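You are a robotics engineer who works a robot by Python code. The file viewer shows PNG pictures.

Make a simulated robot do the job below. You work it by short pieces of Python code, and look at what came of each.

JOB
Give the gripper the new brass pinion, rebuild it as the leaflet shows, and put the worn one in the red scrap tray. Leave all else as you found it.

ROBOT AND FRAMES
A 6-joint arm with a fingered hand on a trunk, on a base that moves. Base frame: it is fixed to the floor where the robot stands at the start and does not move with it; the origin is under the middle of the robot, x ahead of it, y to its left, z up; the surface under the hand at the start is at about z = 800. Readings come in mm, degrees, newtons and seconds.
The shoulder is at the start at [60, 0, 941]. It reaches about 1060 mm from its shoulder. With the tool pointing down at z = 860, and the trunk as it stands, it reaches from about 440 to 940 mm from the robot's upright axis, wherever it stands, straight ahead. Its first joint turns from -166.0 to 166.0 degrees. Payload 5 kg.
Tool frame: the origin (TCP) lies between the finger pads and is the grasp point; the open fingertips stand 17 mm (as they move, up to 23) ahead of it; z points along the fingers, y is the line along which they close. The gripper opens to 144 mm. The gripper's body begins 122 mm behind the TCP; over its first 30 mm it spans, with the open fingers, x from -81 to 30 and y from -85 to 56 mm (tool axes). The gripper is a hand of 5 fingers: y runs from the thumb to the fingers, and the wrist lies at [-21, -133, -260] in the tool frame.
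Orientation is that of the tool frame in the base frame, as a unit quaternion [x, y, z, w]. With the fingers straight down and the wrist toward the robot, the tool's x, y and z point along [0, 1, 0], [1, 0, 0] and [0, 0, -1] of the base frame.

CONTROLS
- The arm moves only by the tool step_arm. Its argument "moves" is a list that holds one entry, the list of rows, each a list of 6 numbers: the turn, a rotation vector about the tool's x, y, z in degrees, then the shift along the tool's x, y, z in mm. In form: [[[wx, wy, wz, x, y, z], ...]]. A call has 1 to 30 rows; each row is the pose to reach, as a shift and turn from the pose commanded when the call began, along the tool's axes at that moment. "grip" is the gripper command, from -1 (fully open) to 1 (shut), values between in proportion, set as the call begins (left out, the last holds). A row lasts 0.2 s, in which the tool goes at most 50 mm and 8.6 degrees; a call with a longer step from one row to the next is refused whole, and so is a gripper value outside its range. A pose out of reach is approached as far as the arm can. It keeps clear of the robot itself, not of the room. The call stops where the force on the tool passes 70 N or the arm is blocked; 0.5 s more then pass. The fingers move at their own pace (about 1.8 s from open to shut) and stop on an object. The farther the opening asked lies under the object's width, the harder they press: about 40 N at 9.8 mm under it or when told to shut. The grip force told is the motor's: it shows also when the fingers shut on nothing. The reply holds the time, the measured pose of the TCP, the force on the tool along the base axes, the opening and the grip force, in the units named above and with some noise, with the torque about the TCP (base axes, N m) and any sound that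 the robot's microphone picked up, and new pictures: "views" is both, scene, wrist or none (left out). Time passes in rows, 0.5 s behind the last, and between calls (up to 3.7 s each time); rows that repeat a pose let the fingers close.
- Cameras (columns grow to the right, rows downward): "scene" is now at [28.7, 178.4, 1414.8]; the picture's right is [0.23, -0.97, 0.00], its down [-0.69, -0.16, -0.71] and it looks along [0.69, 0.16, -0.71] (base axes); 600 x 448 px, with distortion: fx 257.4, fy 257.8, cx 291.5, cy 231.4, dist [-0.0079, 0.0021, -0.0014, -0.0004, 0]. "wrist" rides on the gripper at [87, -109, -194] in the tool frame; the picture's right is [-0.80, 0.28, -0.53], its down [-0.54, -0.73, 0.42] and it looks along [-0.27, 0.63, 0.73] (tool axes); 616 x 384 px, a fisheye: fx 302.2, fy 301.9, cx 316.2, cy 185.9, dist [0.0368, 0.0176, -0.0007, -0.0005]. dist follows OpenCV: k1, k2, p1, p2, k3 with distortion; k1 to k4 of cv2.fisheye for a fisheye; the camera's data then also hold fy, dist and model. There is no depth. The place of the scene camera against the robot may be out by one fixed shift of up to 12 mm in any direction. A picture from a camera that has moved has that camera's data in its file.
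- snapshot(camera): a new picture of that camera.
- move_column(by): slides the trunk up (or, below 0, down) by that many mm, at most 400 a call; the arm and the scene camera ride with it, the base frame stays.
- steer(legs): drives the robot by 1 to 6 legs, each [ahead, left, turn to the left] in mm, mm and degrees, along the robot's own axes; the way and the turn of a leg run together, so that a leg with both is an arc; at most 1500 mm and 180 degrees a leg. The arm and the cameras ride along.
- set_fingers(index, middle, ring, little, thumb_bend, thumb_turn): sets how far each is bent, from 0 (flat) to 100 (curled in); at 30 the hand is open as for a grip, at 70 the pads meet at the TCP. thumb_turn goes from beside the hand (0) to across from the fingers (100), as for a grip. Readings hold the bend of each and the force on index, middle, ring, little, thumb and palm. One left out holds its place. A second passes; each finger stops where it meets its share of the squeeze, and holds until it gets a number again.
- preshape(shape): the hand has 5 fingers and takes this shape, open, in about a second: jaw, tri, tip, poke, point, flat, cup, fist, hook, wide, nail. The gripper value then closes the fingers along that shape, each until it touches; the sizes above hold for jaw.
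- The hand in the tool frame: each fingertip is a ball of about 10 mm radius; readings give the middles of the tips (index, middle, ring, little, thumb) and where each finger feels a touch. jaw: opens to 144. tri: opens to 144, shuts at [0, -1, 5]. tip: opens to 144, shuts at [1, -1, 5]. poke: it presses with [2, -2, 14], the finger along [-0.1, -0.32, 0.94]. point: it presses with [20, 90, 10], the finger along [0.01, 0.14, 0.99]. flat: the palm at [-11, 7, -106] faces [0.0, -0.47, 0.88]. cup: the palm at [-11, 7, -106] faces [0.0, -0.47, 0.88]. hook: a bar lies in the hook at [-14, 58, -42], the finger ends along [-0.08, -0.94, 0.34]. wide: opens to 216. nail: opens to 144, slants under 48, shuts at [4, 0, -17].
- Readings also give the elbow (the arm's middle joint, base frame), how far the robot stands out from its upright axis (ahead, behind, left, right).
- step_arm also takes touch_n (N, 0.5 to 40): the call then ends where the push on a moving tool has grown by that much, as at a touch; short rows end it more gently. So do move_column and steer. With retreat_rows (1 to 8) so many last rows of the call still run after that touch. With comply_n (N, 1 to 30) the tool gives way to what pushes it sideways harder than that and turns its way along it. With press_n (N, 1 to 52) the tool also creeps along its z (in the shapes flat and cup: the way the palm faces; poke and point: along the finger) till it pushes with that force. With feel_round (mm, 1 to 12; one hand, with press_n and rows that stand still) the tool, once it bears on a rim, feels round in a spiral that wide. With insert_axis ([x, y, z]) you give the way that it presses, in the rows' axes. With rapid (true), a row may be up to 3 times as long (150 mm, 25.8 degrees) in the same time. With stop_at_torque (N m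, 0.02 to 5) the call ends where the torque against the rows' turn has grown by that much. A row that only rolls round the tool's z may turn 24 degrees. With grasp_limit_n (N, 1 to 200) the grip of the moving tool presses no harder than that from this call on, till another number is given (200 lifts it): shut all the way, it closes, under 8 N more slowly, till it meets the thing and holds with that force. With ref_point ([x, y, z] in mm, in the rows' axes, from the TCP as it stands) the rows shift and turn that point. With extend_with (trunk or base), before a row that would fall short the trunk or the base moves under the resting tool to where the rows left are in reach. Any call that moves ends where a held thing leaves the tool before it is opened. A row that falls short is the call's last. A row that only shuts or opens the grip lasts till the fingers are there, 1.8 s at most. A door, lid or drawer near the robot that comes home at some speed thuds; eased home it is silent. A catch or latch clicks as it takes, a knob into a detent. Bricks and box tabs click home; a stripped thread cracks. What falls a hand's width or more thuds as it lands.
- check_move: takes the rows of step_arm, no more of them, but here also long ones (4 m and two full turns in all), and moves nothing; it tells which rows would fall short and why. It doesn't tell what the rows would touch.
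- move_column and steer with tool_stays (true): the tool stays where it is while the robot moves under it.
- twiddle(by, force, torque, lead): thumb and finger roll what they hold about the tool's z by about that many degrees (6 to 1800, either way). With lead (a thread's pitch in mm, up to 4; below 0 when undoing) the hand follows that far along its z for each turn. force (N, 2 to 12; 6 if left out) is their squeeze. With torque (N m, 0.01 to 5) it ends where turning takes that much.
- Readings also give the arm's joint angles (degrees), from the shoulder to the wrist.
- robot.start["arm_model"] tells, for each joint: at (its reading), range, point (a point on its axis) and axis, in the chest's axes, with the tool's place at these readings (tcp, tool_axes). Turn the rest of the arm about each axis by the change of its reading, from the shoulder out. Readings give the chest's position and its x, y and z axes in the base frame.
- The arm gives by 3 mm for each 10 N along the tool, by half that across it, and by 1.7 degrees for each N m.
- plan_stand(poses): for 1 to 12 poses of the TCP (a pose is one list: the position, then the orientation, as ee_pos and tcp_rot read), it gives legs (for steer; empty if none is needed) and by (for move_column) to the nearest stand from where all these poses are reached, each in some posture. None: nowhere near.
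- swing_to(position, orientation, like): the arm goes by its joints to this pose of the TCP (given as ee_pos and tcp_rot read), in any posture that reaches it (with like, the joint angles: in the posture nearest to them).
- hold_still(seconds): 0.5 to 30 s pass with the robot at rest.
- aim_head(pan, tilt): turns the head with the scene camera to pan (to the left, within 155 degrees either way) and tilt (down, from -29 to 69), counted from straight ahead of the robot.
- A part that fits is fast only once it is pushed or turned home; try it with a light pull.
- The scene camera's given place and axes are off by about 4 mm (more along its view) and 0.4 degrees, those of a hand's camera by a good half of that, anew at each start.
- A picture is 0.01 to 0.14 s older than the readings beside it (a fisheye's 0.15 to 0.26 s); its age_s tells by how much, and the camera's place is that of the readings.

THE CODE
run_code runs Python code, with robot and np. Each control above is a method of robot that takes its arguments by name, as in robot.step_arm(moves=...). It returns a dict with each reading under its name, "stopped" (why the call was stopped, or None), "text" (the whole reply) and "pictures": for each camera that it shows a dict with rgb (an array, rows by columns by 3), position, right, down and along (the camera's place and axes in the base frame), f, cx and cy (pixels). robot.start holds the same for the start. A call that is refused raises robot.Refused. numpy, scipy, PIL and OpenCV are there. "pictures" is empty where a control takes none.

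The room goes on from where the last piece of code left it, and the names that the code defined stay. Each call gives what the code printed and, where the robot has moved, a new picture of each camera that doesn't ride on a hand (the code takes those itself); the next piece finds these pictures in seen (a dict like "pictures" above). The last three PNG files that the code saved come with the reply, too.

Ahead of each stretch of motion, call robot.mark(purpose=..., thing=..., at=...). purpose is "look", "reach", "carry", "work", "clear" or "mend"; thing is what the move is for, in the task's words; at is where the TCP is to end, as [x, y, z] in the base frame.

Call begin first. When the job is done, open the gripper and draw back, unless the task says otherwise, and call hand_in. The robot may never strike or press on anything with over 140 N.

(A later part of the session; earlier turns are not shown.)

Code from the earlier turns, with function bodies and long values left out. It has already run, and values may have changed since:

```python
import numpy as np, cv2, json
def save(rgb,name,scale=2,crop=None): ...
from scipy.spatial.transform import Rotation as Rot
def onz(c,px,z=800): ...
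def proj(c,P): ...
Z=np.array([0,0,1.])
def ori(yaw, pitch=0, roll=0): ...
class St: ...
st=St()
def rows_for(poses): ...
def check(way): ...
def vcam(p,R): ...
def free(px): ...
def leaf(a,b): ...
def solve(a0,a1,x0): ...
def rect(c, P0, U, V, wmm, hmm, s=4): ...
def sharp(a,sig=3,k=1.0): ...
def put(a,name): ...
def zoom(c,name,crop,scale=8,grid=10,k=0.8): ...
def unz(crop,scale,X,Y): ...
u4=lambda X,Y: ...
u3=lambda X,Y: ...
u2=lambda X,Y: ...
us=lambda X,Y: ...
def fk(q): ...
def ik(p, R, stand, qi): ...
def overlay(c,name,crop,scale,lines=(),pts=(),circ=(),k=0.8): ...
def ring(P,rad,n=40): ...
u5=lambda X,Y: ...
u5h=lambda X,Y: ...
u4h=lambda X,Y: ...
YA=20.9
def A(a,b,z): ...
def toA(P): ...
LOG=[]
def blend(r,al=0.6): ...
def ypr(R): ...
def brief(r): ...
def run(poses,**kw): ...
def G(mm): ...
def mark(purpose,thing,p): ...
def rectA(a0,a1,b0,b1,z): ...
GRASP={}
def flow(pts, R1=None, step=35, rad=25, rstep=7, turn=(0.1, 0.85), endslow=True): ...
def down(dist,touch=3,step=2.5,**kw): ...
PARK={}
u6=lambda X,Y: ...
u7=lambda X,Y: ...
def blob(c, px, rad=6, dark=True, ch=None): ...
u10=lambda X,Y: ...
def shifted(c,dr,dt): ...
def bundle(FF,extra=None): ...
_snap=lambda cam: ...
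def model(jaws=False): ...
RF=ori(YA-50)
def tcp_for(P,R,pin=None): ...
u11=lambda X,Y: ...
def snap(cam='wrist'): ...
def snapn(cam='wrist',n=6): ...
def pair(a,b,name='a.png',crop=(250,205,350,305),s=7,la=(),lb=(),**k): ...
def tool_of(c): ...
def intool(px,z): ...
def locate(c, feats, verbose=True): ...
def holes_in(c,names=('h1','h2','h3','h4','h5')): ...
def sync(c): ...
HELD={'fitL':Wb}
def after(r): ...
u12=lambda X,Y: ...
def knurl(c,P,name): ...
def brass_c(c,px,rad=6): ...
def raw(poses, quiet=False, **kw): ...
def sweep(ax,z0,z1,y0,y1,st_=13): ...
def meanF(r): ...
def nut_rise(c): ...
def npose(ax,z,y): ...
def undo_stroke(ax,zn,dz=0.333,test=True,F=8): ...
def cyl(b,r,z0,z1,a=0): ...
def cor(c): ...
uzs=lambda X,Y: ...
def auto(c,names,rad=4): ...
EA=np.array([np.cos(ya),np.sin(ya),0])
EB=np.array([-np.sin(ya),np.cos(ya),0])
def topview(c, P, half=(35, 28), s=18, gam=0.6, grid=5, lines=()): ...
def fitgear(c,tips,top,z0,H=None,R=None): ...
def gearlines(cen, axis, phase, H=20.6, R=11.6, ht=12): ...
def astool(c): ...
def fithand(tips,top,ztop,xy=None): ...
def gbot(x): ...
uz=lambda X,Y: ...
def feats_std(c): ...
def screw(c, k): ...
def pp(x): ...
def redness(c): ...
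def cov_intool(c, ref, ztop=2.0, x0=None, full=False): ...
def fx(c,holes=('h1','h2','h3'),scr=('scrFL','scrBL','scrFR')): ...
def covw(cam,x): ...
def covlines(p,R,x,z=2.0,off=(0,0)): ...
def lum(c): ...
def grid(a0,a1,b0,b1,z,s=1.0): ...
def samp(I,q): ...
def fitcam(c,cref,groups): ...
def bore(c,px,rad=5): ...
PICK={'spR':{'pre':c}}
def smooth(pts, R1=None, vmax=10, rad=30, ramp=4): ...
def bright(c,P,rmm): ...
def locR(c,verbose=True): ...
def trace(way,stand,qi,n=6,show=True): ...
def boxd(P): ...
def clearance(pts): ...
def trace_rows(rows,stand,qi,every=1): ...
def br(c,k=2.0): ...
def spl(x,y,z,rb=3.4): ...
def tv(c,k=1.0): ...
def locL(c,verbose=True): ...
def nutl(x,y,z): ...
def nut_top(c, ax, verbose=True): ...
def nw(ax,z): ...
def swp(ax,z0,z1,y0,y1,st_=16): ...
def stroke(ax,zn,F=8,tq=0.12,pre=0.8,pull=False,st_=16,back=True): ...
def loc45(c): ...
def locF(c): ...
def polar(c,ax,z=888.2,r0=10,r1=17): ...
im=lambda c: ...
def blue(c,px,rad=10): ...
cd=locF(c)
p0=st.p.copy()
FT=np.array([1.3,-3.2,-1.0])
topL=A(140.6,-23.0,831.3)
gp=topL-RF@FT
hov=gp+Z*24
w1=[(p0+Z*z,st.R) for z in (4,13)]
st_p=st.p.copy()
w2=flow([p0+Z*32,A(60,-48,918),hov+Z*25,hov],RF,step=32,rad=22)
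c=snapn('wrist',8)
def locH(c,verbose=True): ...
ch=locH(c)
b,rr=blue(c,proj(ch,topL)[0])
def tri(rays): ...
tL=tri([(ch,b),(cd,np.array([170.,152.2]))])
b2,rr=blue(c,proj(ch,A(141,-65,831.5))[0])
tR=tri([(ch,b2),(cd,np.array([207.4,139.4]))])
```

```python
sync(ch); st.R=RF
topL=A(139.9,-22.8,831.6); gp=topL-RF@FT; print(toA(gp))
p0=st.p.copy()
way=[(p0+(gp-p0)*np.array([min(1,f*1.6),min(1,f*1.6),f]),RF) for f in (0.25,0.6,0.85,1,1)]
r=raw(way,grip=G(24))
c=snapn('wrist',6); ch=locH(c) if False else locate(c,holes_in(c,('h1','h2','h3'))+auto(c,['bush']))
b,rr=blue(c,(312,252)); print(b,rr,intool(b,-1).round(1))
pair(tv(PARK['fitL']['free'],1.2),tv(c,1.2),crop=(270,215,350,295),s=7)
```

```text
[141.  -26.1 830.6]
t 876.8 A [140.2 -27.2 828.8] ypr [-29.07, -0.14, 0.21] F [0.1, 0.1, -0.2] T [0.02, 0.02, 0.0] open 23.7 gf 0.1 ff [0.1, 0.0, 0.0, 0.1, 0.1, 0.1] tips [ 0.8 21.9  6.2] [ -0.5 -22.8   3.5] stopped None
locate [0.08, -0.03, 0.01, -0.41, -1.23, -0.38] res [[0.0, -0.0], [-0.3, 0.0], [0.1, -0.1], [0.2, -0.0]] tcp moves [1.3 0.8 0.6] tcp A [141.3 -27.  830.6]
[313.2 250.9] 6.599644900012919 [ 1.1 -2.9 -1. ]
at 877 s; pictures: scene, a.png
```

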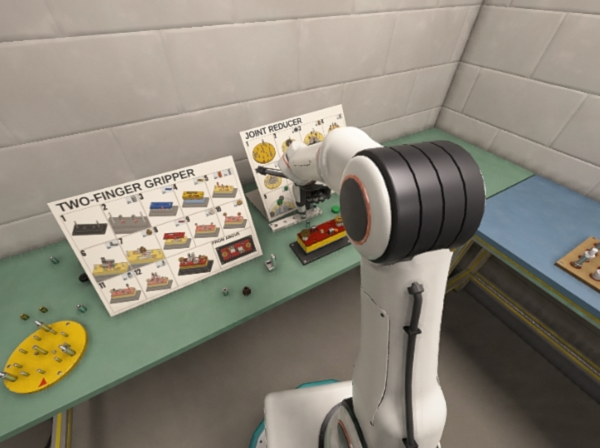

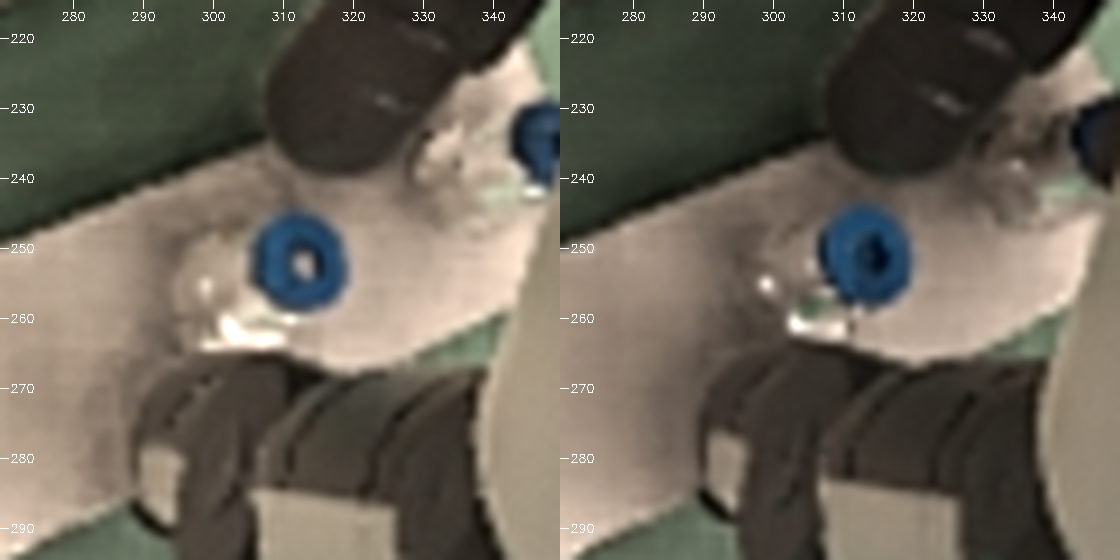

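```python
ch=locate(c,holes_in(c,('h1','h2','h3'))+auto(c,['bush']),False); st.p=tool_of(ch)[0]; st.R=RF
r=raw([(st.p,RF)],grip=1,grasp_limit_n=12)
c=snapn('wrist',6); b,rr=blue(c,(312,252)); print(b,rr,intool(b,-1).round(1))
PICK['fitL']=dict(img=c,r=r)
pair(tv(GRASP['fitL']['img'],1.3),tv(c,1.5),crop=(270,215,350,295),s=7)
```

```text
t 878.3 A [140.3 -27.8 831. ] ypr [-29.07, -0.08, 0.31] F [-0.7, 0.1, -1.0] T [0.03, 0.0, 0.01] open 8.8 gf 12.0 ff [10.1, 0.0, 0.1, 0.0, 11.1, 0.1] tips [ 0.8 12.   5.3] [  0.2 -14.9   3.4] stopped None
    ['mean force: [-0.45, 0.05, 0.18]', 'touch: [[1.5, 4.7, 5.3], -, -, -, [-0.3, -6.1, 4.7]]']
[315.1 247.7] 6.451599316949165 [ 0.4  0.5 -1. ]
at 878 s; pictures: scene, a.png
```

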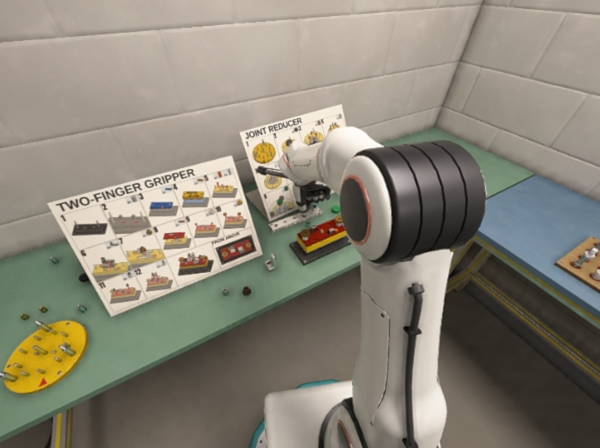

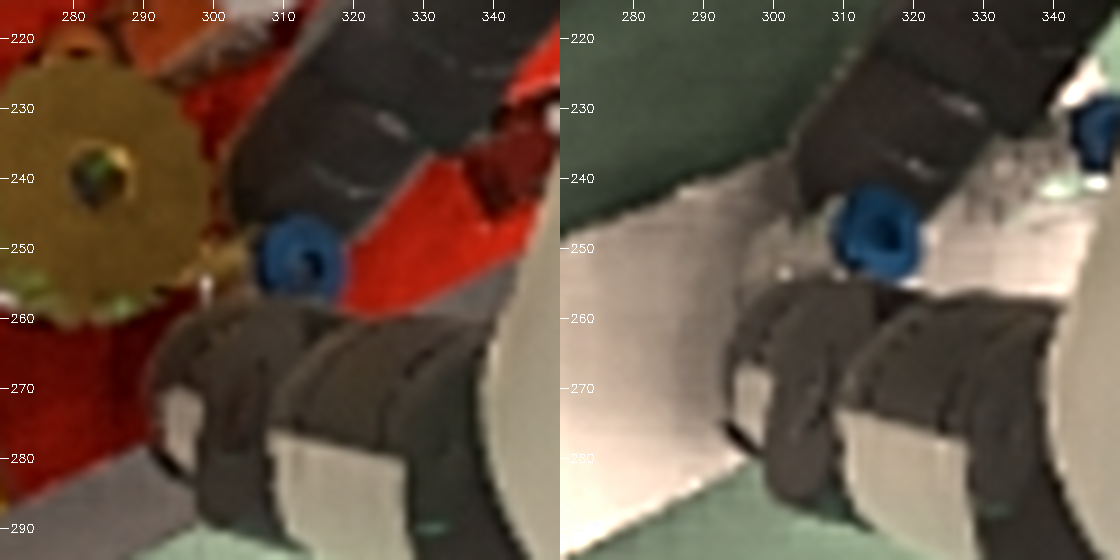

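```python
c=snapn('wrist',12)
def fitlines(top,ax=np.array([0,0,1.])):
    # outline circles of a fitting in the tool frame: top, axis pointing down the fitting
    ax=np.array(ax,float)/np.linalg.norm(ax); e1=np.cross([0,1,0],ax); e1/=np.linalg.norm(e1); e2=np.cross(ax,e1); t=np.linspace(0,2*np.pi,40)
    cir=lambda d,r:np.array(top)+ax*d+r*(np.outer(np.cos(t),e1)+np.outer(np.sin(t),e2))
    return [cir(0,4.7),cir(15.5,6.5),cir(20.5,6.5),cir(26.5,3.5)]
crop=(285,232,330,272)
a1=overlay(tv(PARK['fitL']['free'],1.1),None,crop,12,fitlines(intool((312.9,251.6),-1.5)))
a2=overlay(tv(c,1.5),None,crop,12,fitlines(intool((315.7,247.6),-1.5)))
a3=overlay(tv(PARK['fitL']['free'],1.1),None,crop,12); a4=overlay(tv(c,1.5),None,crop,12)
put(np.vstack([np.hstack([a1,a2]),np.hstack([a3,a4])]),'a.png')
c2=locate(c,holes_in(c,('h1','h2','h3'))+auto(c,['bush']))
b,rr=blue(c,(315,248)); print(b,[toA(onz(c2,b,z)).round(1).tolist() for z in (831,832,833)])
```

```text
locate [0.06, -0.03, 0.02, -0.53, -1.29, -0.23] res [[0.0, -0.2], [-0.2, -0.0], [-0.1, 0.2], [0.3, -0.1]] tcp moves [1.4 0.8 0.4] tcp A [140.7 -26.9 830.6]
[315.1 247.7] [[141.4, -27.4, 831.0], [141.4, -26.7, 832.0], [141.4, -25.9, 833.0]]
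at 878 s; pictures: a.png
```

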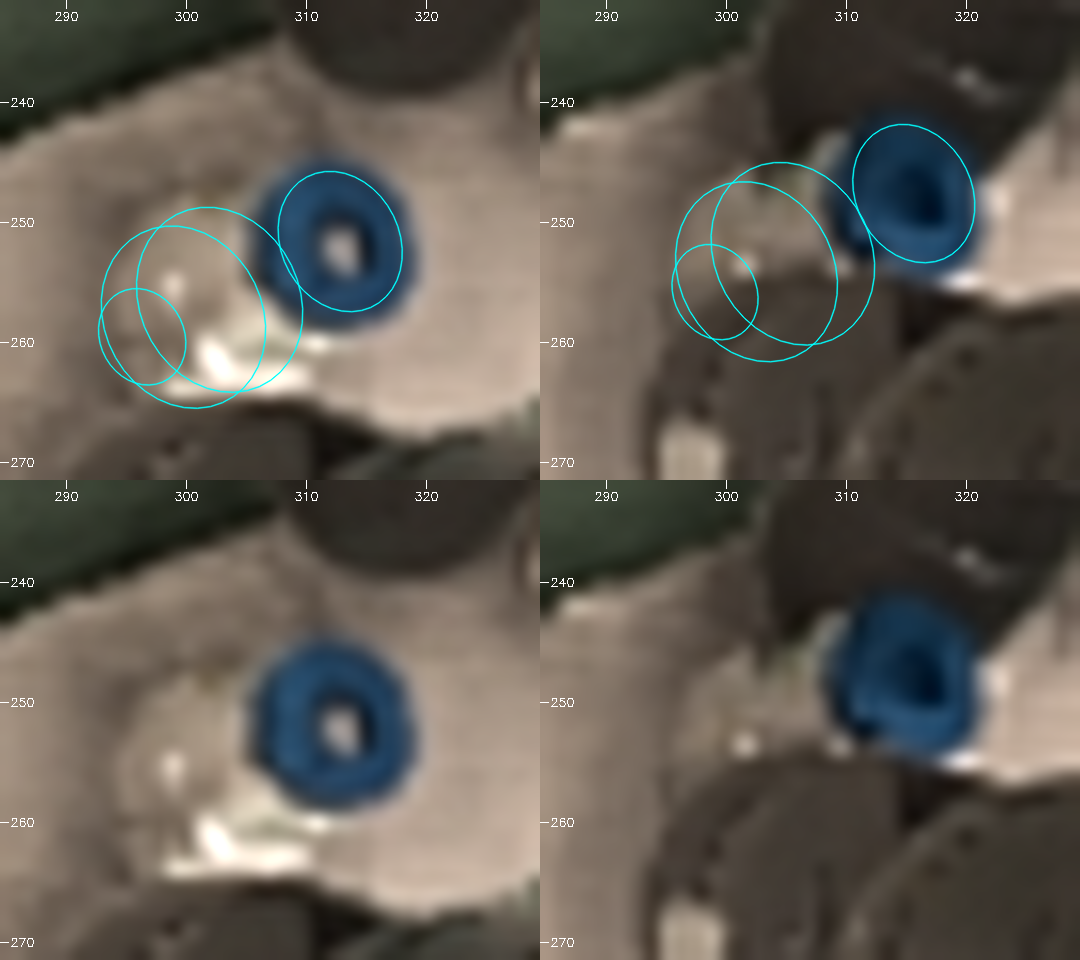

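```python
st.p=tool_of(c2)[0]; st.R=RF; p0=st.p.copy()
TIP0=RF.T@(A(139.4,-23.2,806.3)-p0); print('tip in tool',TIP0.round(1))
holeL=A(-16.6,37.8,863.5)
fin=holeL-Z*6-RF@TIP0; print(toA(fin))
mark('carry','blue-top fitting',fin)
w1=[(p0+Z*z,RF) for z in (2,6,12)]
st.p=p0+Z*12
hov=fin+Z*27
w2=flow([p0+Z*35,A(70,2,918),hov+Z*9+EA*14-EB*5,hov],RF,step=24,rad=30)
st.p=p0
print([toA(p).round(0).tolist() for p,R in w1+w2])
r=raw(w1+w2+[w2[-1]])
c=snapn('wrist',10); save(c['rgb'],'b.png',2)
b,rr=blue(c,(315,248)); print(b,rr,intool(b,-1).round(1))
zoom(tv(c,1.3),'a.png',(270,225,340,285),14)
```

```text
tip in tool [ 1.4 -3.7 24.3]
[-15.3  34.1 881.8]
[[141.0, -27.0, 833.0], [141.0, -27.0, 837.0], [141.0, -27.0, 843.0], [140.0, -27.0, 850.0], [135.0, -24.0, 865.0], [120.0, -18.0, 881.0], [103.0, -11.0, 894.0], [86.0, -4.0, 906.0], [66.0, 3.0, 914.0], [46.0, 11.0, 918.0], [25.0, 19.0, 918.0], [4.0, 27.0, 916.0], [-10.0, 32.0, 912.0], [-15.0, 34.0, 909.0]]
t 882.3 A [-13.5  34.2 908.4] ypr [-29.07, -0.14, 0.21] F [0.4, 0.2, -0.7] T [-0.03, 0.01, 0.0] open 8.1 gf 12.0 ff [10.8, 0.2, 0.0, 0.1, 10.9, 0.0] tips [ 2.3 11.8  4.9] [  0.2 -14.9   3.4] stopped None
    ['touch: [[0.1, 5.1, 6.1], -, -, -, [0.6, -7.3, 5.2]]']
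[314.9 247.6] 6.415453551202324 [ 0.7  0.5 -1. ]
at 882 s; pictures: scene, b.png, a.png
```

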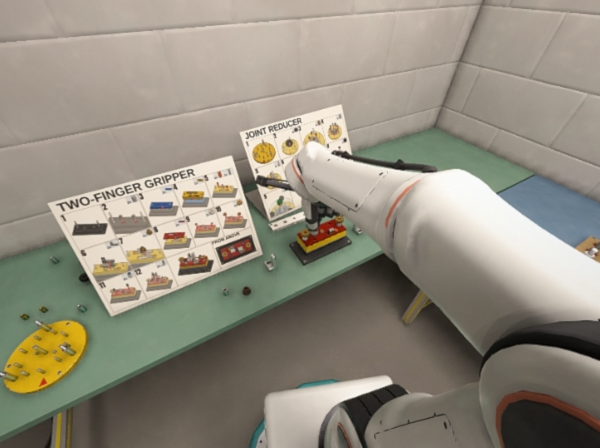

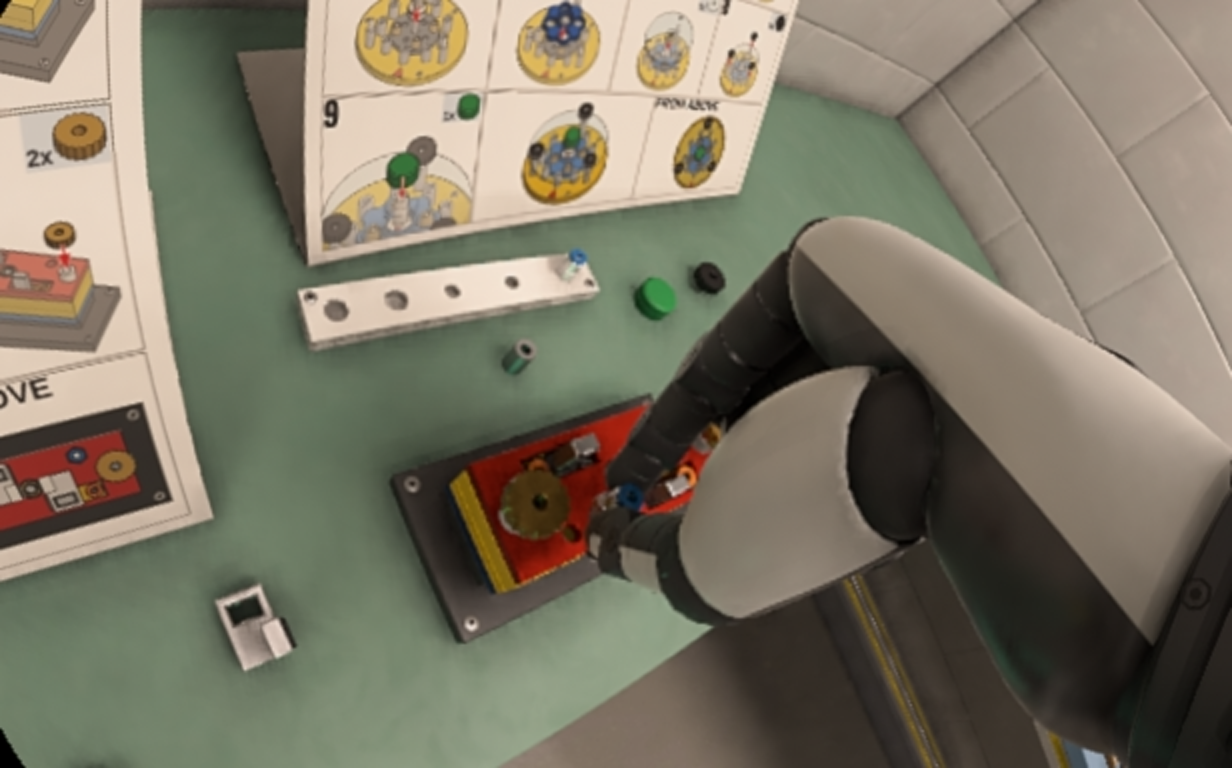

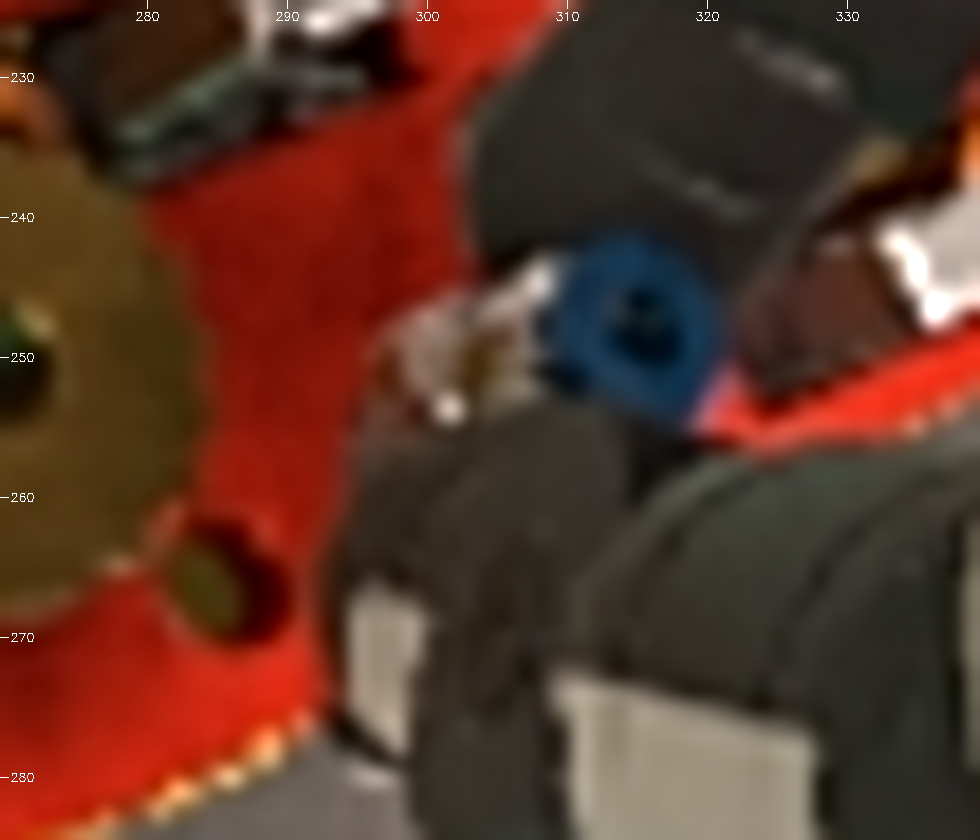

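```python
c=snapn('wrist',16)
cl=locate(c,holes_in(c,('h1','h2','h3','h4'))+[screw(c,k) for k in ('scrFL','scrBL')]+auto(c,['bush']))
crop=(276,234,326,274)
a1=overlay(tv(HELD['fitL'],1.3),None,crop,14); a2=overlay(tv(c,1.5),None,crop,14)
hH=locate(HELD['fitL'],holes_in(HELD['fitL'],('h1','h2','h3','h4'))+[screw(HELD['fitL'],k) for k in ('scrFL','scrBL')])
a3=overlay(dict(hH,rgb=np.clip(hH['rgb']*1.3,0,255)),None,crop,14,[ring(A(-17,37.8,863.5),4.5)]); a4=overlay(dict(cl,rgb=np.clip(cl['rgb']*1.5,0,255)),None,crop,14,[ring(A(-16.6,37.8,863.5),4.5)])
put(np.vstack([np.hstack([a1,a2]),np.hstack([a3,a4])]),'a.png')
```

```text
locate [0.03, 0.08, -0.07, 0.62, -0.07, 0.43] res [[-0.2, -0.1], [-0.3, 0.2], [-0.0, 0.0], [0.0, 0.1], [0.0, -0.3], [0.1, 0.1], [0.4, -0.0]] tcp moves [ 0.2 -1.1  0.3] tcp A [-13.5  34.1 908.9]
locate [-0.01, 0.05, -0.05, 0.25, 0.13, 0.78] res [[0.1, 0.0], [-0.1, 0.1], [-0.1, -0.0], [0.1, 0.0], [-0.0, -0.2], [0.1, 0.1]] tcp moves [ 0.1 -0.8 -0.4] tcp A [-15.9  33.2 907.8]
at 882 s; pictures: a.png
```

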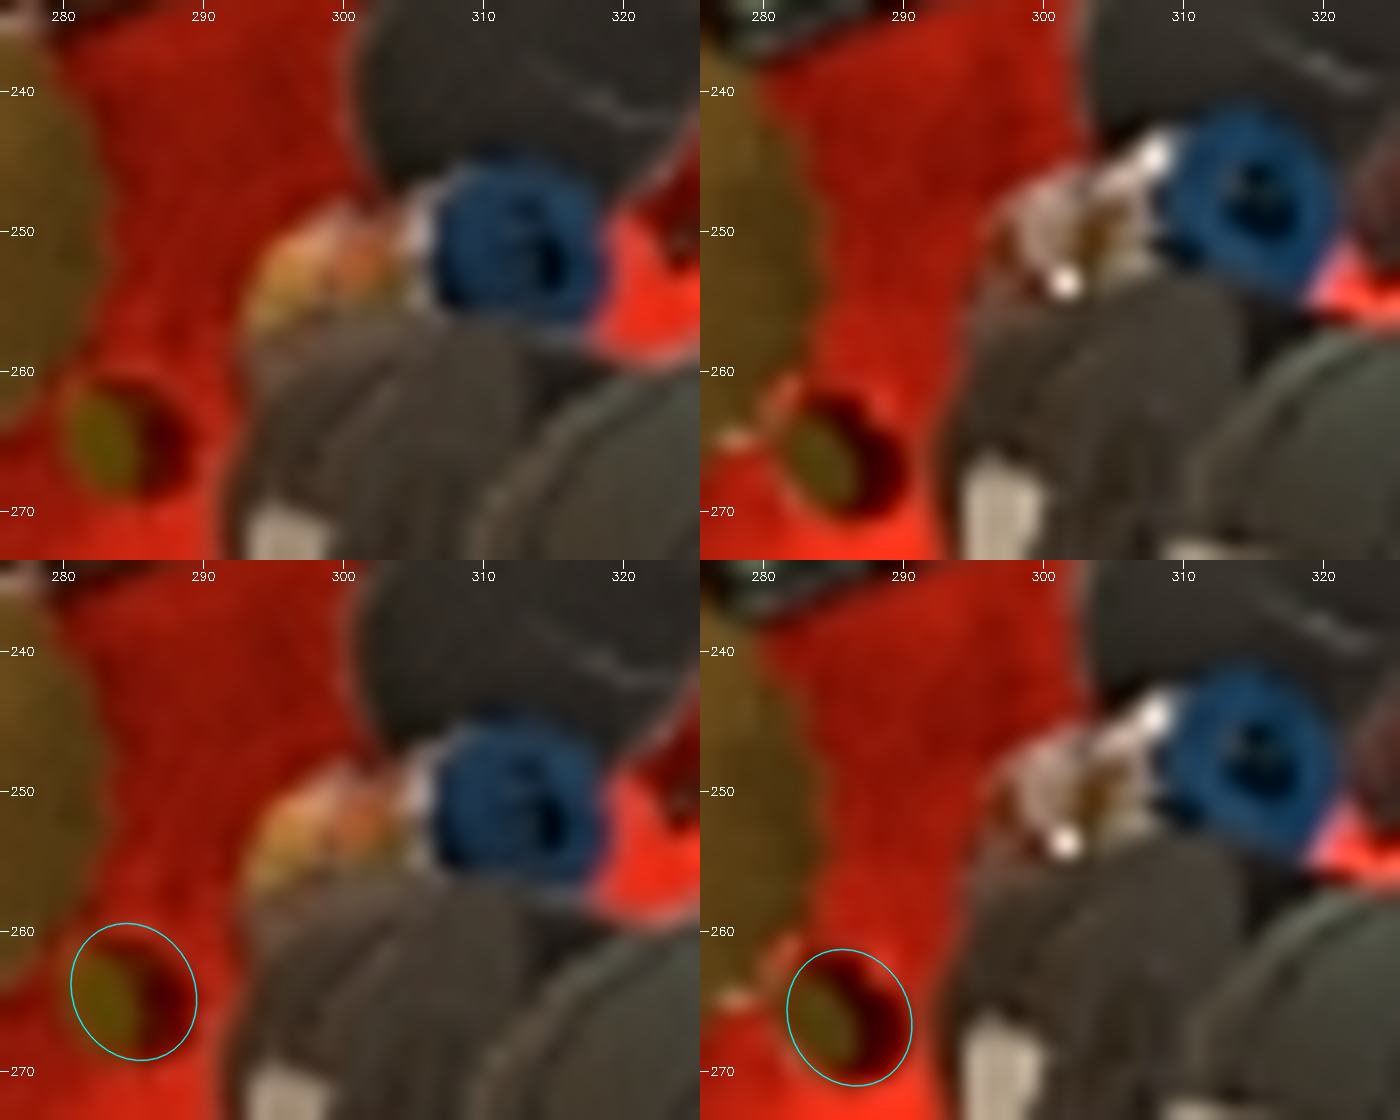

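```python
holeL=A(-16.9,38.0,863.8)
Rt=RF@Rot.from_euler('x',-3.8,degrees=True).as_matrix()
TIP=np.array([1.0,-2.2,25.5])
st.p=tool_of(cl)[0]; st.R=RF
tgt=holeL+Z*3-Rt@TIP; print(toA(tgt))
mark('carry','blue-top fitting',tgt-Z*9)
way=smooth([tgt+Z*6,tgt],Rt,vmax=7,rad=5,ramp=2)
r=raw(way+[way[-1]])
c=snapn('wrist',10)
cl=locate(c,holes_in(c,('h1','h2','h3','h4'))+[screw(c,k) for k in ('scrFL','scrBL')]+auto(c,['bush']))
p,R=tool_of(cl); print('tip',toA(p+R@TIP),ypr(R),ypr(Rt))
b,rr=blue(c,(315,248)); print(b,rr)
overlay(dict(cl,rgb=np.clip(cl['rgb']*1.5,0,255)),'a.png',(270,225,340,285),14,[ring(holeL,4.5)])
```

```text
[-17.3  37.  892.4]
t 883.6 A [-19.3  37.6 891.9] ypr [-29.08, -0.2, -3.73] F [-1.0, -0.1, 0.1] T [0.0, 0.01, 0.0] open 8.1 gf 12.1 ff [10.8, 0.0, 0.1, 0.0, 10.9, 0.0] tips [ 2.3 11.8  4.9] [  0.2 -14.9   3.4] stopped None
    ['touch: [[1.6, 5.1, 6.4], -, -, -, [-0.1, -6.6, 5.4]]']
locate [0.13, -0.06, -0.02, 0.3, -1.07, -0.27] res [[-0.1, -0.3], [0.0, -0.1], [-0.3, -0.1], [-0.2, 0.3], [0.1, -0.0], [0.2, 0.1], [0.2, 0.0]] tcp moves [1.3 0.3 0.9] tcp A [-18.4  37.8 891.4]
tip [-18.   38.7 865.8] [-29.   -0.2  -3.9] [-29.1   0.   -3.8]
[314.7 247.4] 6.226243887920771
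at 884 s; pictures: scene, a.png
```

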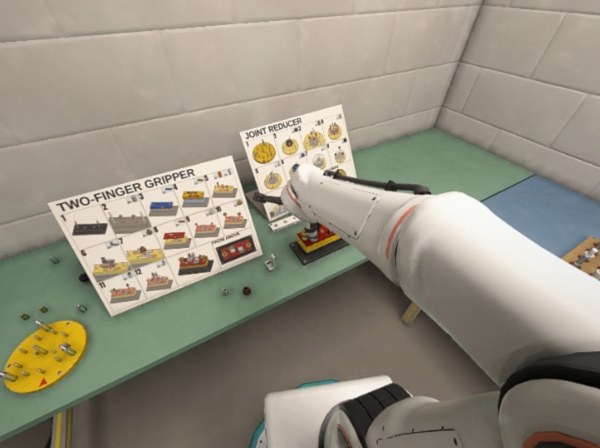

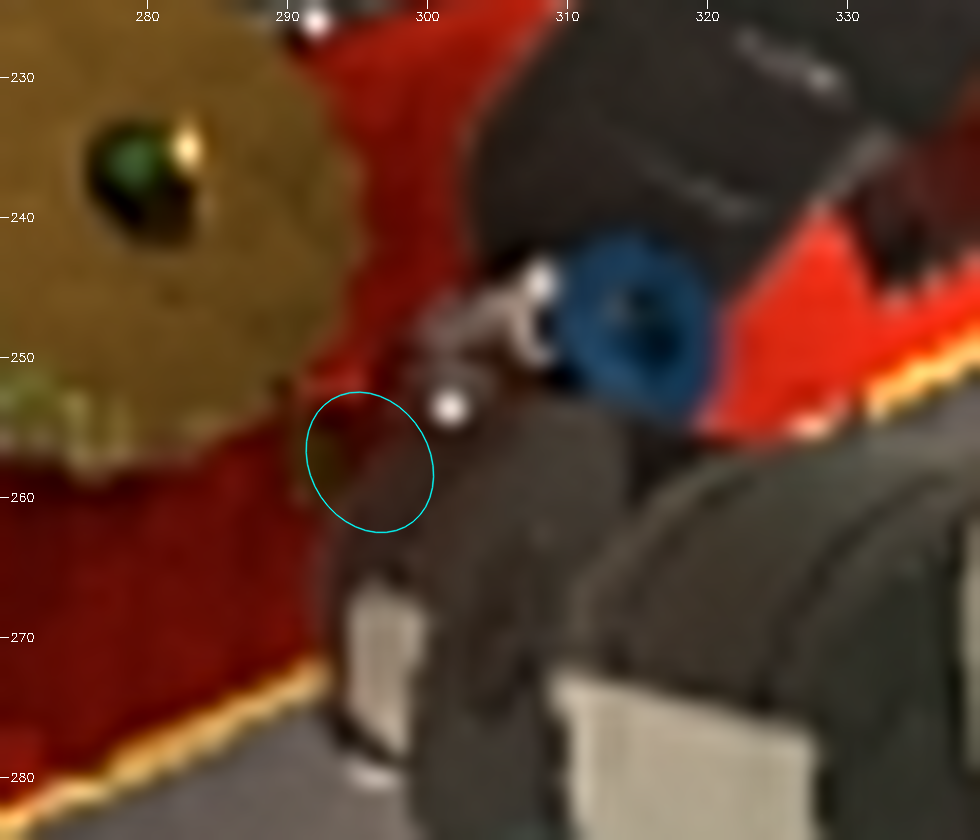

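```python
st.p=tool_of(cl)[0]; st.R=Rt; p0=st.p.copy()
tg=holeL-Rt@TIP; d=tg-p0; d[2]=0; print(toA(p0+d))
way=[(p0+d*0.9-Z*0.3,Rt),(p0+d*0.9-Z*0.8,Rt)]+[(p0+d*0.9-Z*z,Rt) for z in (2,3.5,5,6.5,8,9.5,11)]
r=raw(way,touch_n=3)
c=snapn('wrist',8)
def locFL(c): return locate(c,holes_in(c,('h1','h2','h3','h4'))+[screw(c,k) for k in ('scrFL','scrBL')]+auto(c,['bush']))
cl=locFL(c); p,R=tool_of(cl); print('tip',toA(p+R@TIP),ypr(R))
b,rr=blue(c,(315,248)); print(b,rr,[toA(onz(cl,b,z)).round(1).tolist() for z in (884.5,886,888,890)])
overlay(dict(cl,rgb=np.clip(cl['rgb']*1.6,0,255)),'a.png',(270,225,340,285),14,[ring(holeL,4.5)])
```

```text
[-17.3  37.  891.4]
t 885.9 A [-17.1  36.4 881.4] ypr [-29.08, -0.2, -3.73] F [1.4, -1.2, 1.3] T [-0.02, 0.16, -0.01] open 6.9 gf 11.7 ff [7.0, 0.0, 0.1, 0.0, 7.2, 0.0] tips [2.5 8.4 5. ] [ -0.1 -12.3   2.8] stopped None
    ['touch: [[1.7, 5.4, 3.8], -, -, -, [1.2, -6.2, 4.5]]']
locate [0.05, 0.09, 0.04, 0.29, -0.8, 1.11] res [[-0.0, -0.1], [-0.1, -0.0], [-0.0, 0.2], [-0.0, 0.2], [-0.1, -0.4], [0.1, 0.1], [0.4, -0.1]] tcp moves [ 1.3 -1.   0. ] tcp A [-16.3  36.  881.7]
tip [-16.   36.9 856.1] [-29.   -0.2  -3.9]
[315.  245.9] 4.92289450407754 [[-14.5, 36.7, 884.5], [-14.6, 38.0, 886.0], [-14.8, 39.6, 888.0], [-14.9, 41.3, 890.0]]
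at 886 s; pictures: scene, a.png
```

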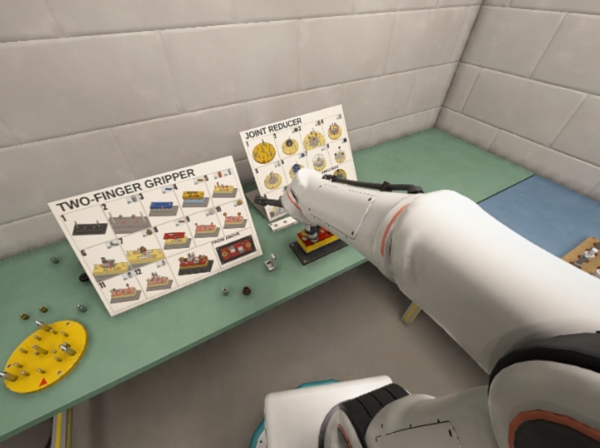

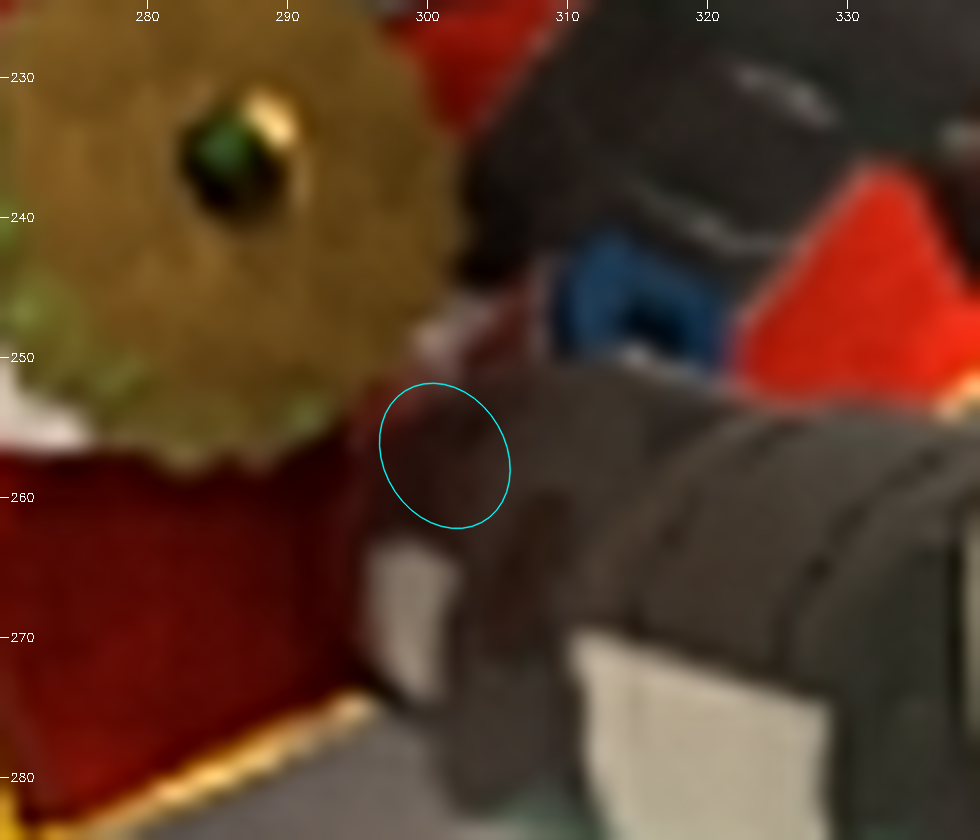

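```python
print(r['text'])
r=robot.hold_still(seconds=0.5); LOG.append(r); brief(r)
c=snapn('wrist',12); cl=locFL(c)
pair(tv(GRASP['fitL']['img'],1.5),tv(c,1.6),crop=(270,220,340,285),s=10)
# what was read while the fittings came out
for x in LOG:
    if 48<x['time_s']<75: brief(x)
```

```text
time_s: 885.9
ee_pos: [594.8, -230.4, 881.4]
tcp_rot: [0.862, 0.507, 0.015, 0.029]
contact_force: [1.4, -1.2, 1.3]
torque: [-0.02, 0.16, -0.01]
opening: 6.9
grip_force: 11.7
shape: tip
bend: [70.0, 100.0, 100.0, 100.0, 68.0, 100.0]
finger forces: [7.0, 0.0, 0.1, 0.0, 7.2, 0.0]
fingertips: [[2.5, 8.4, 5.0], [-12.7, -3.0, -83.2], [-36.2, -5.9, -92.6], [-51.7, -8.1, -100.7], [-0.1, -12.3, 2.8]]
touch: [[1.7, 5.4, 3.8], -, -, -, [1.2, -6.2, 4.5]]
joint angles: [-10.2, -13.2, 0.0, 131.6, -54.9, 42.2, 58.2]
elbow: [80.2, -241.3, 1294.5]
joints allow a turn about the tool's z of: [190.0, -10.0]
trunk travel left (down, up): [-349.0, 241.0]
robot x, y, heading: [63.8, -234.1, -0.3]
stands out: [588.0, 319.0, 319.0, 319.0]
chest position: [62.4, -231.3, 939.6]
chest axes: [[1.0, -0.0071, -0.0003], [0.0071, 1.0, -0.0004], [0.0003, 0.0004, 1.0]]
head pan, tilt: [-8.0, 45.0]
t 887.0 A [-17.2  36.4 881.3] ypr [-29.08, -0.2, -3.73] F [2.7, -1.3, 1.9] T [0.02, 0.32, 0.01] open 6.9 gf 12.2 ff [6.1, 0.0, 0.0, 0.0, 6.8, 0.0] tips [ 2.2 10.9  4.3] [ -0.9 -12.4   3.2] stopped None
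    ['mean force: [0.21, 0.19, 2.49]', 'touch: [[1.2, 4.8, 5.0], -, -, -, [0.0, -6.4, 3.8]]']
locate [0.06, 0.07, 0.02, 0.19, -0.87, 1.06] res [[0.0, -0.1], [-0.1, 0.0], [-0.1, 0.2], [-0.0, 0.1], [-0.2, -0.3], [0.1, 0.1], [0.5, -0.2]] tcp moves [ 1.4 -0.8  0. ] tcp A [-16.4  36.  881.6]
t 48.1 A [ 21.2 -40.3 904.4] ypr [-28.82, 0.14, -0.22] F [0.3, -0.1, 0.6] T [-0.01, -0.02, -0.02] open 24.0 gf 0.1 ff [0.0, 0.1, 0.0, 0.0, 0.1, 0.0] tips [ 0.6 22.5  5.3] [  0.4 -24.9   4.2] stopped None
t 49.4 A [ 18.4 -38.4 883.9] ypr [-29.23, -0.08, 0.31] F [0.7, -0.3, 0.4] T [-0.01, -0.01, -0.01] open 24.0 gf 0.1 ff [0.1, 0.0, 0.0, 0.0, 0.0, 0.1] tips [ 0.6 22.5  5.3] [  0.4 -24.9   4.2] stopped None
t 50.9 A [ 18.5 -38.4 884.1] ypr [-29.33, -0.14, 0.21] F [0.8, 0.3, -0.4] T [-0.01, -0.01, -0.02] open 6.5 gf 10.1 ff [10.0, 0.0, 0.1, 0.0, 9.9, 0.0] tips [1.9 9.  6.2] [  0.1 -16.9   3.7] stopped None
    ['mean force: [0.14, 0.02, 0.22]', 'touch: [[1.5, 3.2, 6.5], -, -, -, [-1.1, -9.0, 4.6]]']
t 52.8 A [ 18.1 -37.8 908.2] ypr [-29.17, -0.18, 0.37] F [-0.2, 0.3, 0.0] T [-0.01, -0.02, 0.03] open 6.7 gf 10.3 ff [7.0, 0.0, 0.1, 0.0, 7.2, 0.1] tips [2.1 7.2 5.1] [  0.  -13.8   2.4] stopped None
    ['touch: [[0.4, 3.6, 5.0], -, -, -, [-0.2, -8.5, 3.5]]', 'heard: pop']
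t 54.7 A [140.2 -66.9 849.4] ypr [-29.17, 0.08, -0.31] F [-0.7, 0.4, 0.2] T [0.05, -0.08, 0.0] open 6.7 gf 9.8 ff [7.0, 0.0, 0.0, 0.1, 7.2, 0.0] tips [2.1 7.2 5.1] [  0.  -13.8   2.4] stopped None
    ['touch: [[0.2, 2.6, 5.5], -, -, -, [-0.7, -7.6, 3.2]]']
t 57.5 A [143.3 -65.9 830.6] ypr [-29.17, 0.08, -0.31] F [-0.4, -0.3, 1.4] T [0.01, 0.0, 0.01] open 6.2 gf 9.7 ff [6.8, 0.1, 0.1, 0.1, 7.4, 0.0] tips [2.8 7.5 5. ] [  0.  -13.8   2.4] stopped stopped in row 11: the force on the tool changed by as much as was asked; the commanded pose now lies on the row's line, as far along as the tool got
    ['touch: [[1.5, 2.9, 5.7], -, -, -, [-0.6, -7.8, 2.7]]', "stopped in row 11: the force on the tool changed by as much as was asked; the commanded pose now lies on the row's line, as far along as the tool got"]
t 59.0 A [143.3 -65.8 830.4] ypr [-29.17, 0.08, -0.31] F [-0.2, -1.0, -0.2] T [-0.01, -0.03, 0.0] open 24.0 gf 0.0 ff [0.1, 0.0, 0.0, 0.0, 0.0, 0.1] tips [-0.1 21.9  6.1] [ -0.2 -23.4   4. ] stopped None
    ['mean force: [-0.02, -0.06, 0.47]']
t 61.6 A [-15.9  35.3 905.9] ypr [-28.66, -0.06, -0.1] F [-0.1, 0.4, 0.0] T [-0.01, -0.01, -0.02] open 25.3 gf 0.0 ff [0.1, 0.1, 0.1, 0.0, 0.0, 0.1] tips [-0.1 21.9  6.1] [  0.3 -24.    4.5] stopped None
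t 62.7 A [-16.8  34.7 883.4] ypr [-29.33, -0.08, 0.31] F [0.1, -0.3, -0.6] T [0.01, 0.0, 0.01] open 25.3 gf 0.1 ff [0.0, 0.1, 0.0, 0.1, 0.0, 0.1] tips [-0.1 21.9  6.1] [  0.3 -24.    4.5] stopped None
t 64.6 A [-17.1  34.8 883.3] ypr [-29.33, -0.08, 0.31] F [-1.7, 0.5, -0.3] T [0.01, -0.01, -0.02] open 7.5 gf 8.9 ff [7.7, 0.0, 0.0, 0.0, 9.0, 0.1] tips [ 2.2 10.4  5.3] [  0.1 -18.5   4. ] stopped None
    ['mean force: [-0.44, -0.02, 0.16]', 'touch: [[2.1, 2.7, 5.9], -, -, -, [1.8, -10.0, 4.7]]']
t 66.5 A [-18.1  32.9 908.1] ypr [-29.23, -0.14, 0.21] F [-0.6, -0.5, -0.2] T [0.01, -0.02, 0.04] open 7.6 gf 8.6 ff [9.0, 0.0, 0.0, 0.1, 9.0, 0.0] tips [ 2.2 10.4  5.3] [  0.1 -18.5   4. ] stopped None
    ['touch: [[2.2, 3.1, 4.7], -, -, -, [-0.9, -8.2, 4.3]]', 'heard: pop']
t 68.7 A [143.  -24.8 849.9] ypr [-29.23, -0.08, 0.31] F [0.4, -0.3, 0.4] T [-0.01, 0.02, -0.01] open 7.6 gf 9.3 ff [8.7, 0.1, 0.1, 0.0, 8.8, 0.1] tips [ 2.2 10.4  5.3] [  0.8 -18.4   4. ] stopped None
    ['touch: [[3.0, 2.4, 4.8], -, -, -, [2.4, -8.7, 4.9]]']
t 71.6 A [141.  -27.1 831.1] ypr [-28.66, -0.02, -0.26] F [0.4, 0.1, 0.9] T [-0.02, -0.01, 0.0] open 7.2 gf 8.8 ff [9.2, 0.1, 0.0, 0.0, 9.1, 0.0] tips [ 2.2 10.4  5.3] [ -0.1 -17.8   3.9] stopped stopped in row 11: the force on the tool changed by as much as was asked; the commanded pose now lies on the row's line, as far along as the tool got
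    ['touch: [[3.2, 3.1, 5.4], -, -, -, [0.9, -8.7, 4.4]]', "stopped in row 11: the force on the tool changed by as much as was asked; the commanded pose now lies on the row's line, as far along as the tool got"]
t 72.9 A [140.9 -27.2 830.8] ypr [-28.66, 0.08, -0.31] F [-0.1, 0.0, -0.1] T [0.03, 0.0, -0.01] open 23.4 gf 0.1 ff [0.0, 0.1, 0.0, 0.0, 0.0, 0.0] tips [-0.3 22.7  6.6] [ -0.8 -23.7   5.2] stopped None
    ['mean force: [-0.11, 0.23, 0.45]']
at 888 s; pictures: scene, a.png
```

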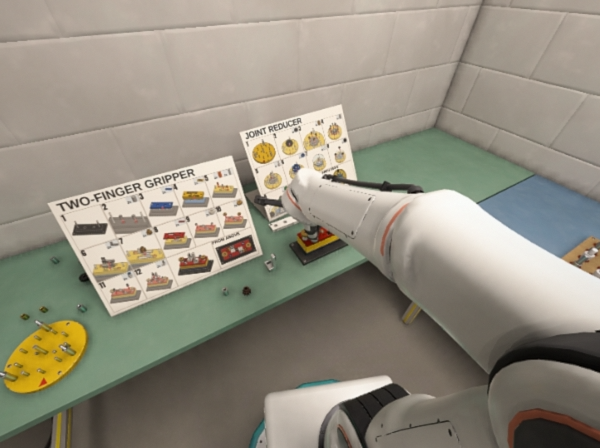

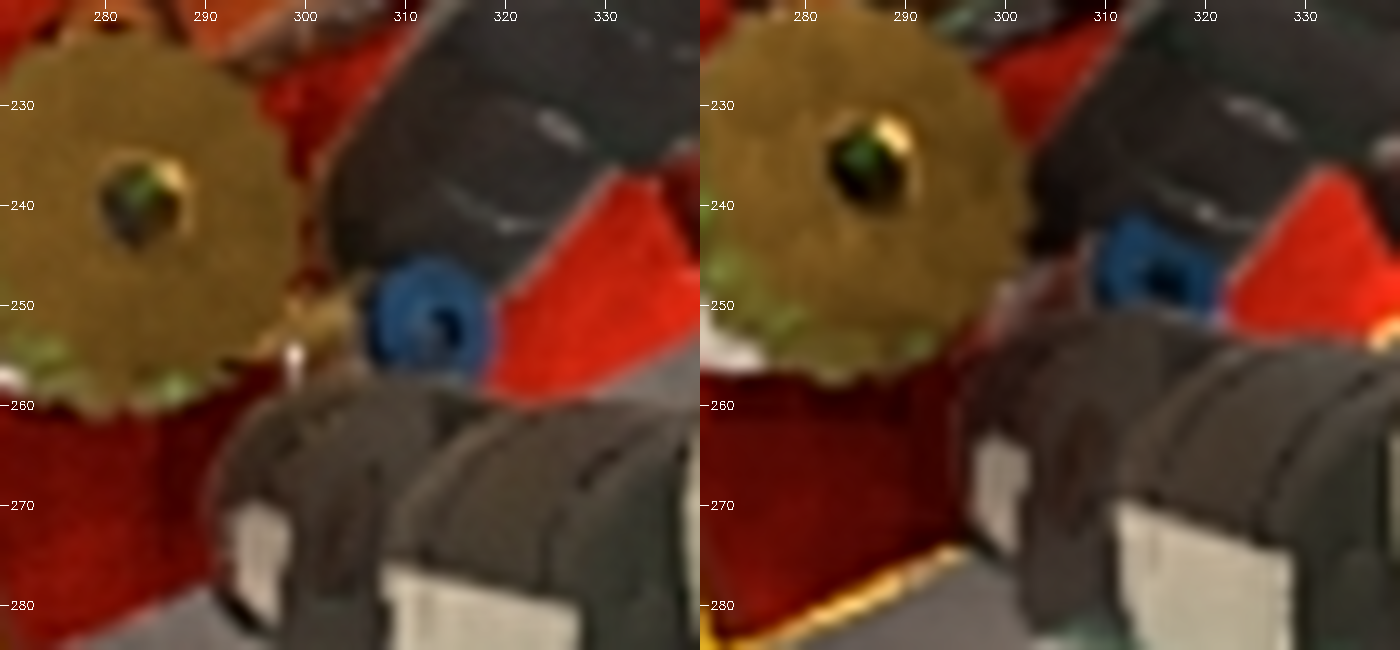

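```python
st.p=tool_of(cl)[0]; st.R=Rt
mark('work','blue-top fitting',st.p-Z*1.5)
r=run([(st.p,Rt)]*6,press_n=10)
c=snapn('wrist',8); cl=locFL(c)
pair(tv(GRASP['fitL']['img'],1.5),tv(c,1.6),crop=(270,220,340,285),s=10)
```

```text
t 889.4 A [-15.   36.9 880.8] ypr [-29.01, 0.05, -3.76] F [2.8, 2.7, 13.4] T [0.32, -0.48, -0.11] open 7.4 gf 11.6 ff [0.1, 0.0, 0.1, 0.0, 0.0, 0.1] tips [ 2.2 10.9  4.3] [ -2.1 -12.3   3.4] stopped None
    ['mean force: [1.12, 0.81, 9.55]']
locate [0.05, 0.02, -0.01, -0.18, -0.58, 0.79] res [[-0.1, -0.0], [-0.1, 0.1], [0.1, 0.2], [-0.1, 0.1], [-0.1, -0.3], [0.1, 0.0], [0.3, -0.2]] tcp moves [ 1.1 -0.3 -0.3] tcp A [-14.5  36.4 881.2]
at 889 s; pictures: scene, a.png
```

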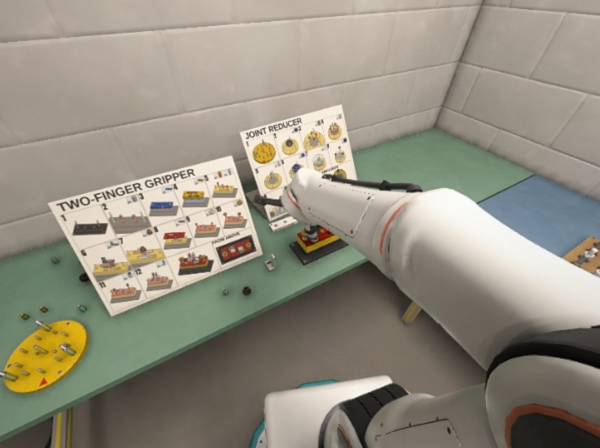

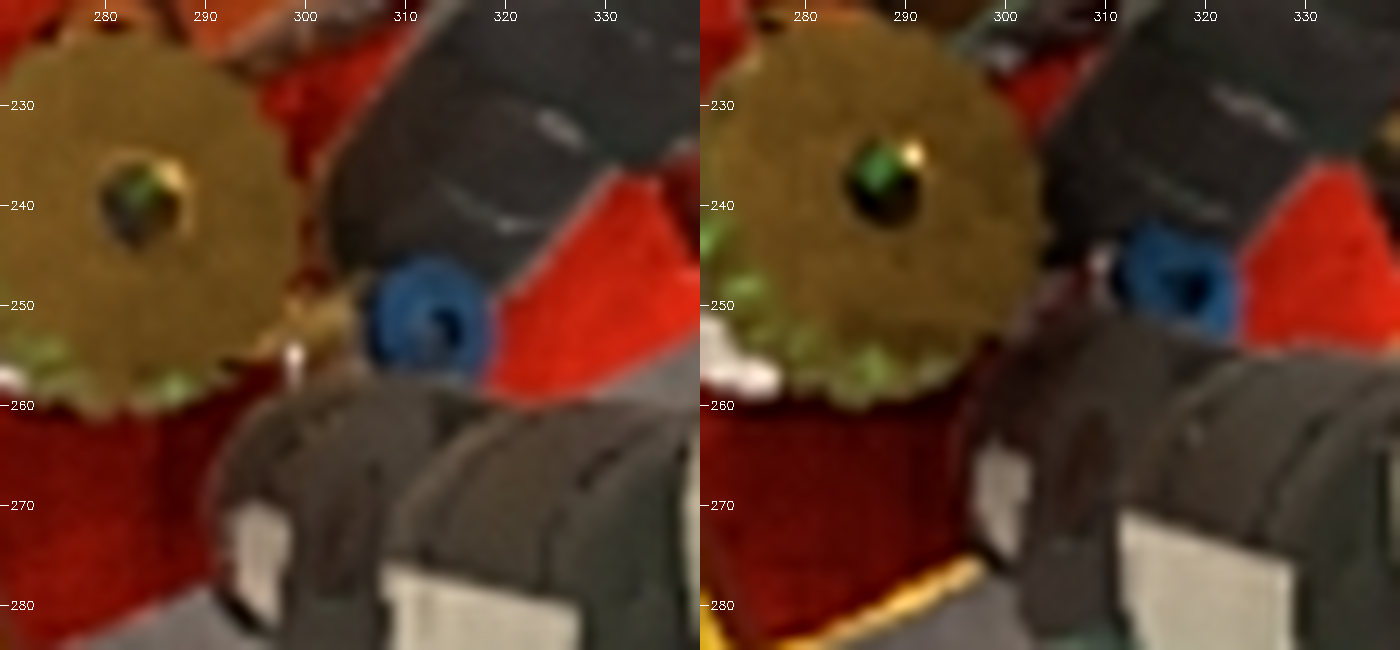

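```python
print(r['text'])
st.p=tool_of(cl)[0]; st.R=Rt; pP=st.p.copy()
r=raw([(pP+Z*1.5,Rt),(pP+Z*2.8,Rt),(pP+Z*2.8,Rt),(pP+Z*2.8,Rt),(pP+Z*2.8,Rt)])
c=snapn('wrist',8); cl=locFL(c)
pair(tv(GRASP['fitL']['img'],1.5),tv(c,1.6),crop=(270,220,340,285),s=10)
```

```text
time_s: 889.4
ee_pos: [596.6, -229.2, 880.8]
tcp_rot: [0.861, 0.507, 0.017, 0.028]
contact_force: [2.8, 2.7, 13.4]
mean force: [1.12, 0.81, 9.55]
torque: [0.32, -0.48, -0.11]
opening: 7.4
grip_force: 11.6
shape: tip
bend: [70.0, 97.0, 99.0, 100.0, 68.0, 100.0]
finger forces: [0.1, 0.0, 0.1, 0.0, 0.0, 0.1]
fingertips: [[2.2, 10.9, 4.3], [-12.2, -3.2, -75.1], [-35.3, -10.0, -87.4], [-52.2, -9.2, -95.4], [-2.1, -12.3, 3.4]]
joint angles: [-10.1, -13.0, 0.0, 131.5, -54.8, 41.8, 58.6]
elbow: [81.0, -239.7, 1294.5]
joints allow a turn about the tool's z of: [190.0, -10.0]
trunk travel left (down, up): [-349.0, 241.0]
robot x, y, heading: [63.8, -234.1, -0.3]
stands out: [589.0, 319.0, 319.0, 319.0]
chest position: [62.2, -231.1, 939.6]
chest axes: [[1.0, -0.007, -0.0001], [0.007, 1.0, -0.0006], [0.0001, 0.0006, 1.0]]
head pan, tilt: [-8.0, 45.0]
t 890.5 A [-17.6  37.1 881.7] ypr [-29.08, -0.1, -3.79] F [1.1, 0.5, 4.0] T [-0.09, 0.43, 0.02] open 6.5 gf 12.2 ff [4.5, 0.0, 0.0, 0.0, 5.3, 0.0] tips [ 2.2 10.4  4.9] [ -3.2 -13.    2.4] stopped None
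    ['mean force: [1.41, 0.4, 5.51]', 'touch: [[1.9, 5.6, 4.6], -, -, -, [-1.0, -6.5, 3.7]]']
locate [0.09, 0.06, -0.01, 0.23, -0.77, 0.92] res [[-0.0, -0.0], [-0.1, 0.1], [-0.1, 0.0], [0.0, 0.2], [-0.1, -0.3], [0.2, 0.2], [0.2, -0.2]] tcp moves [ 1.4 -0.8  0.1] tcp A [-15.6  35.7 880.9]
at 891 s; pictures: scene, a.png
```

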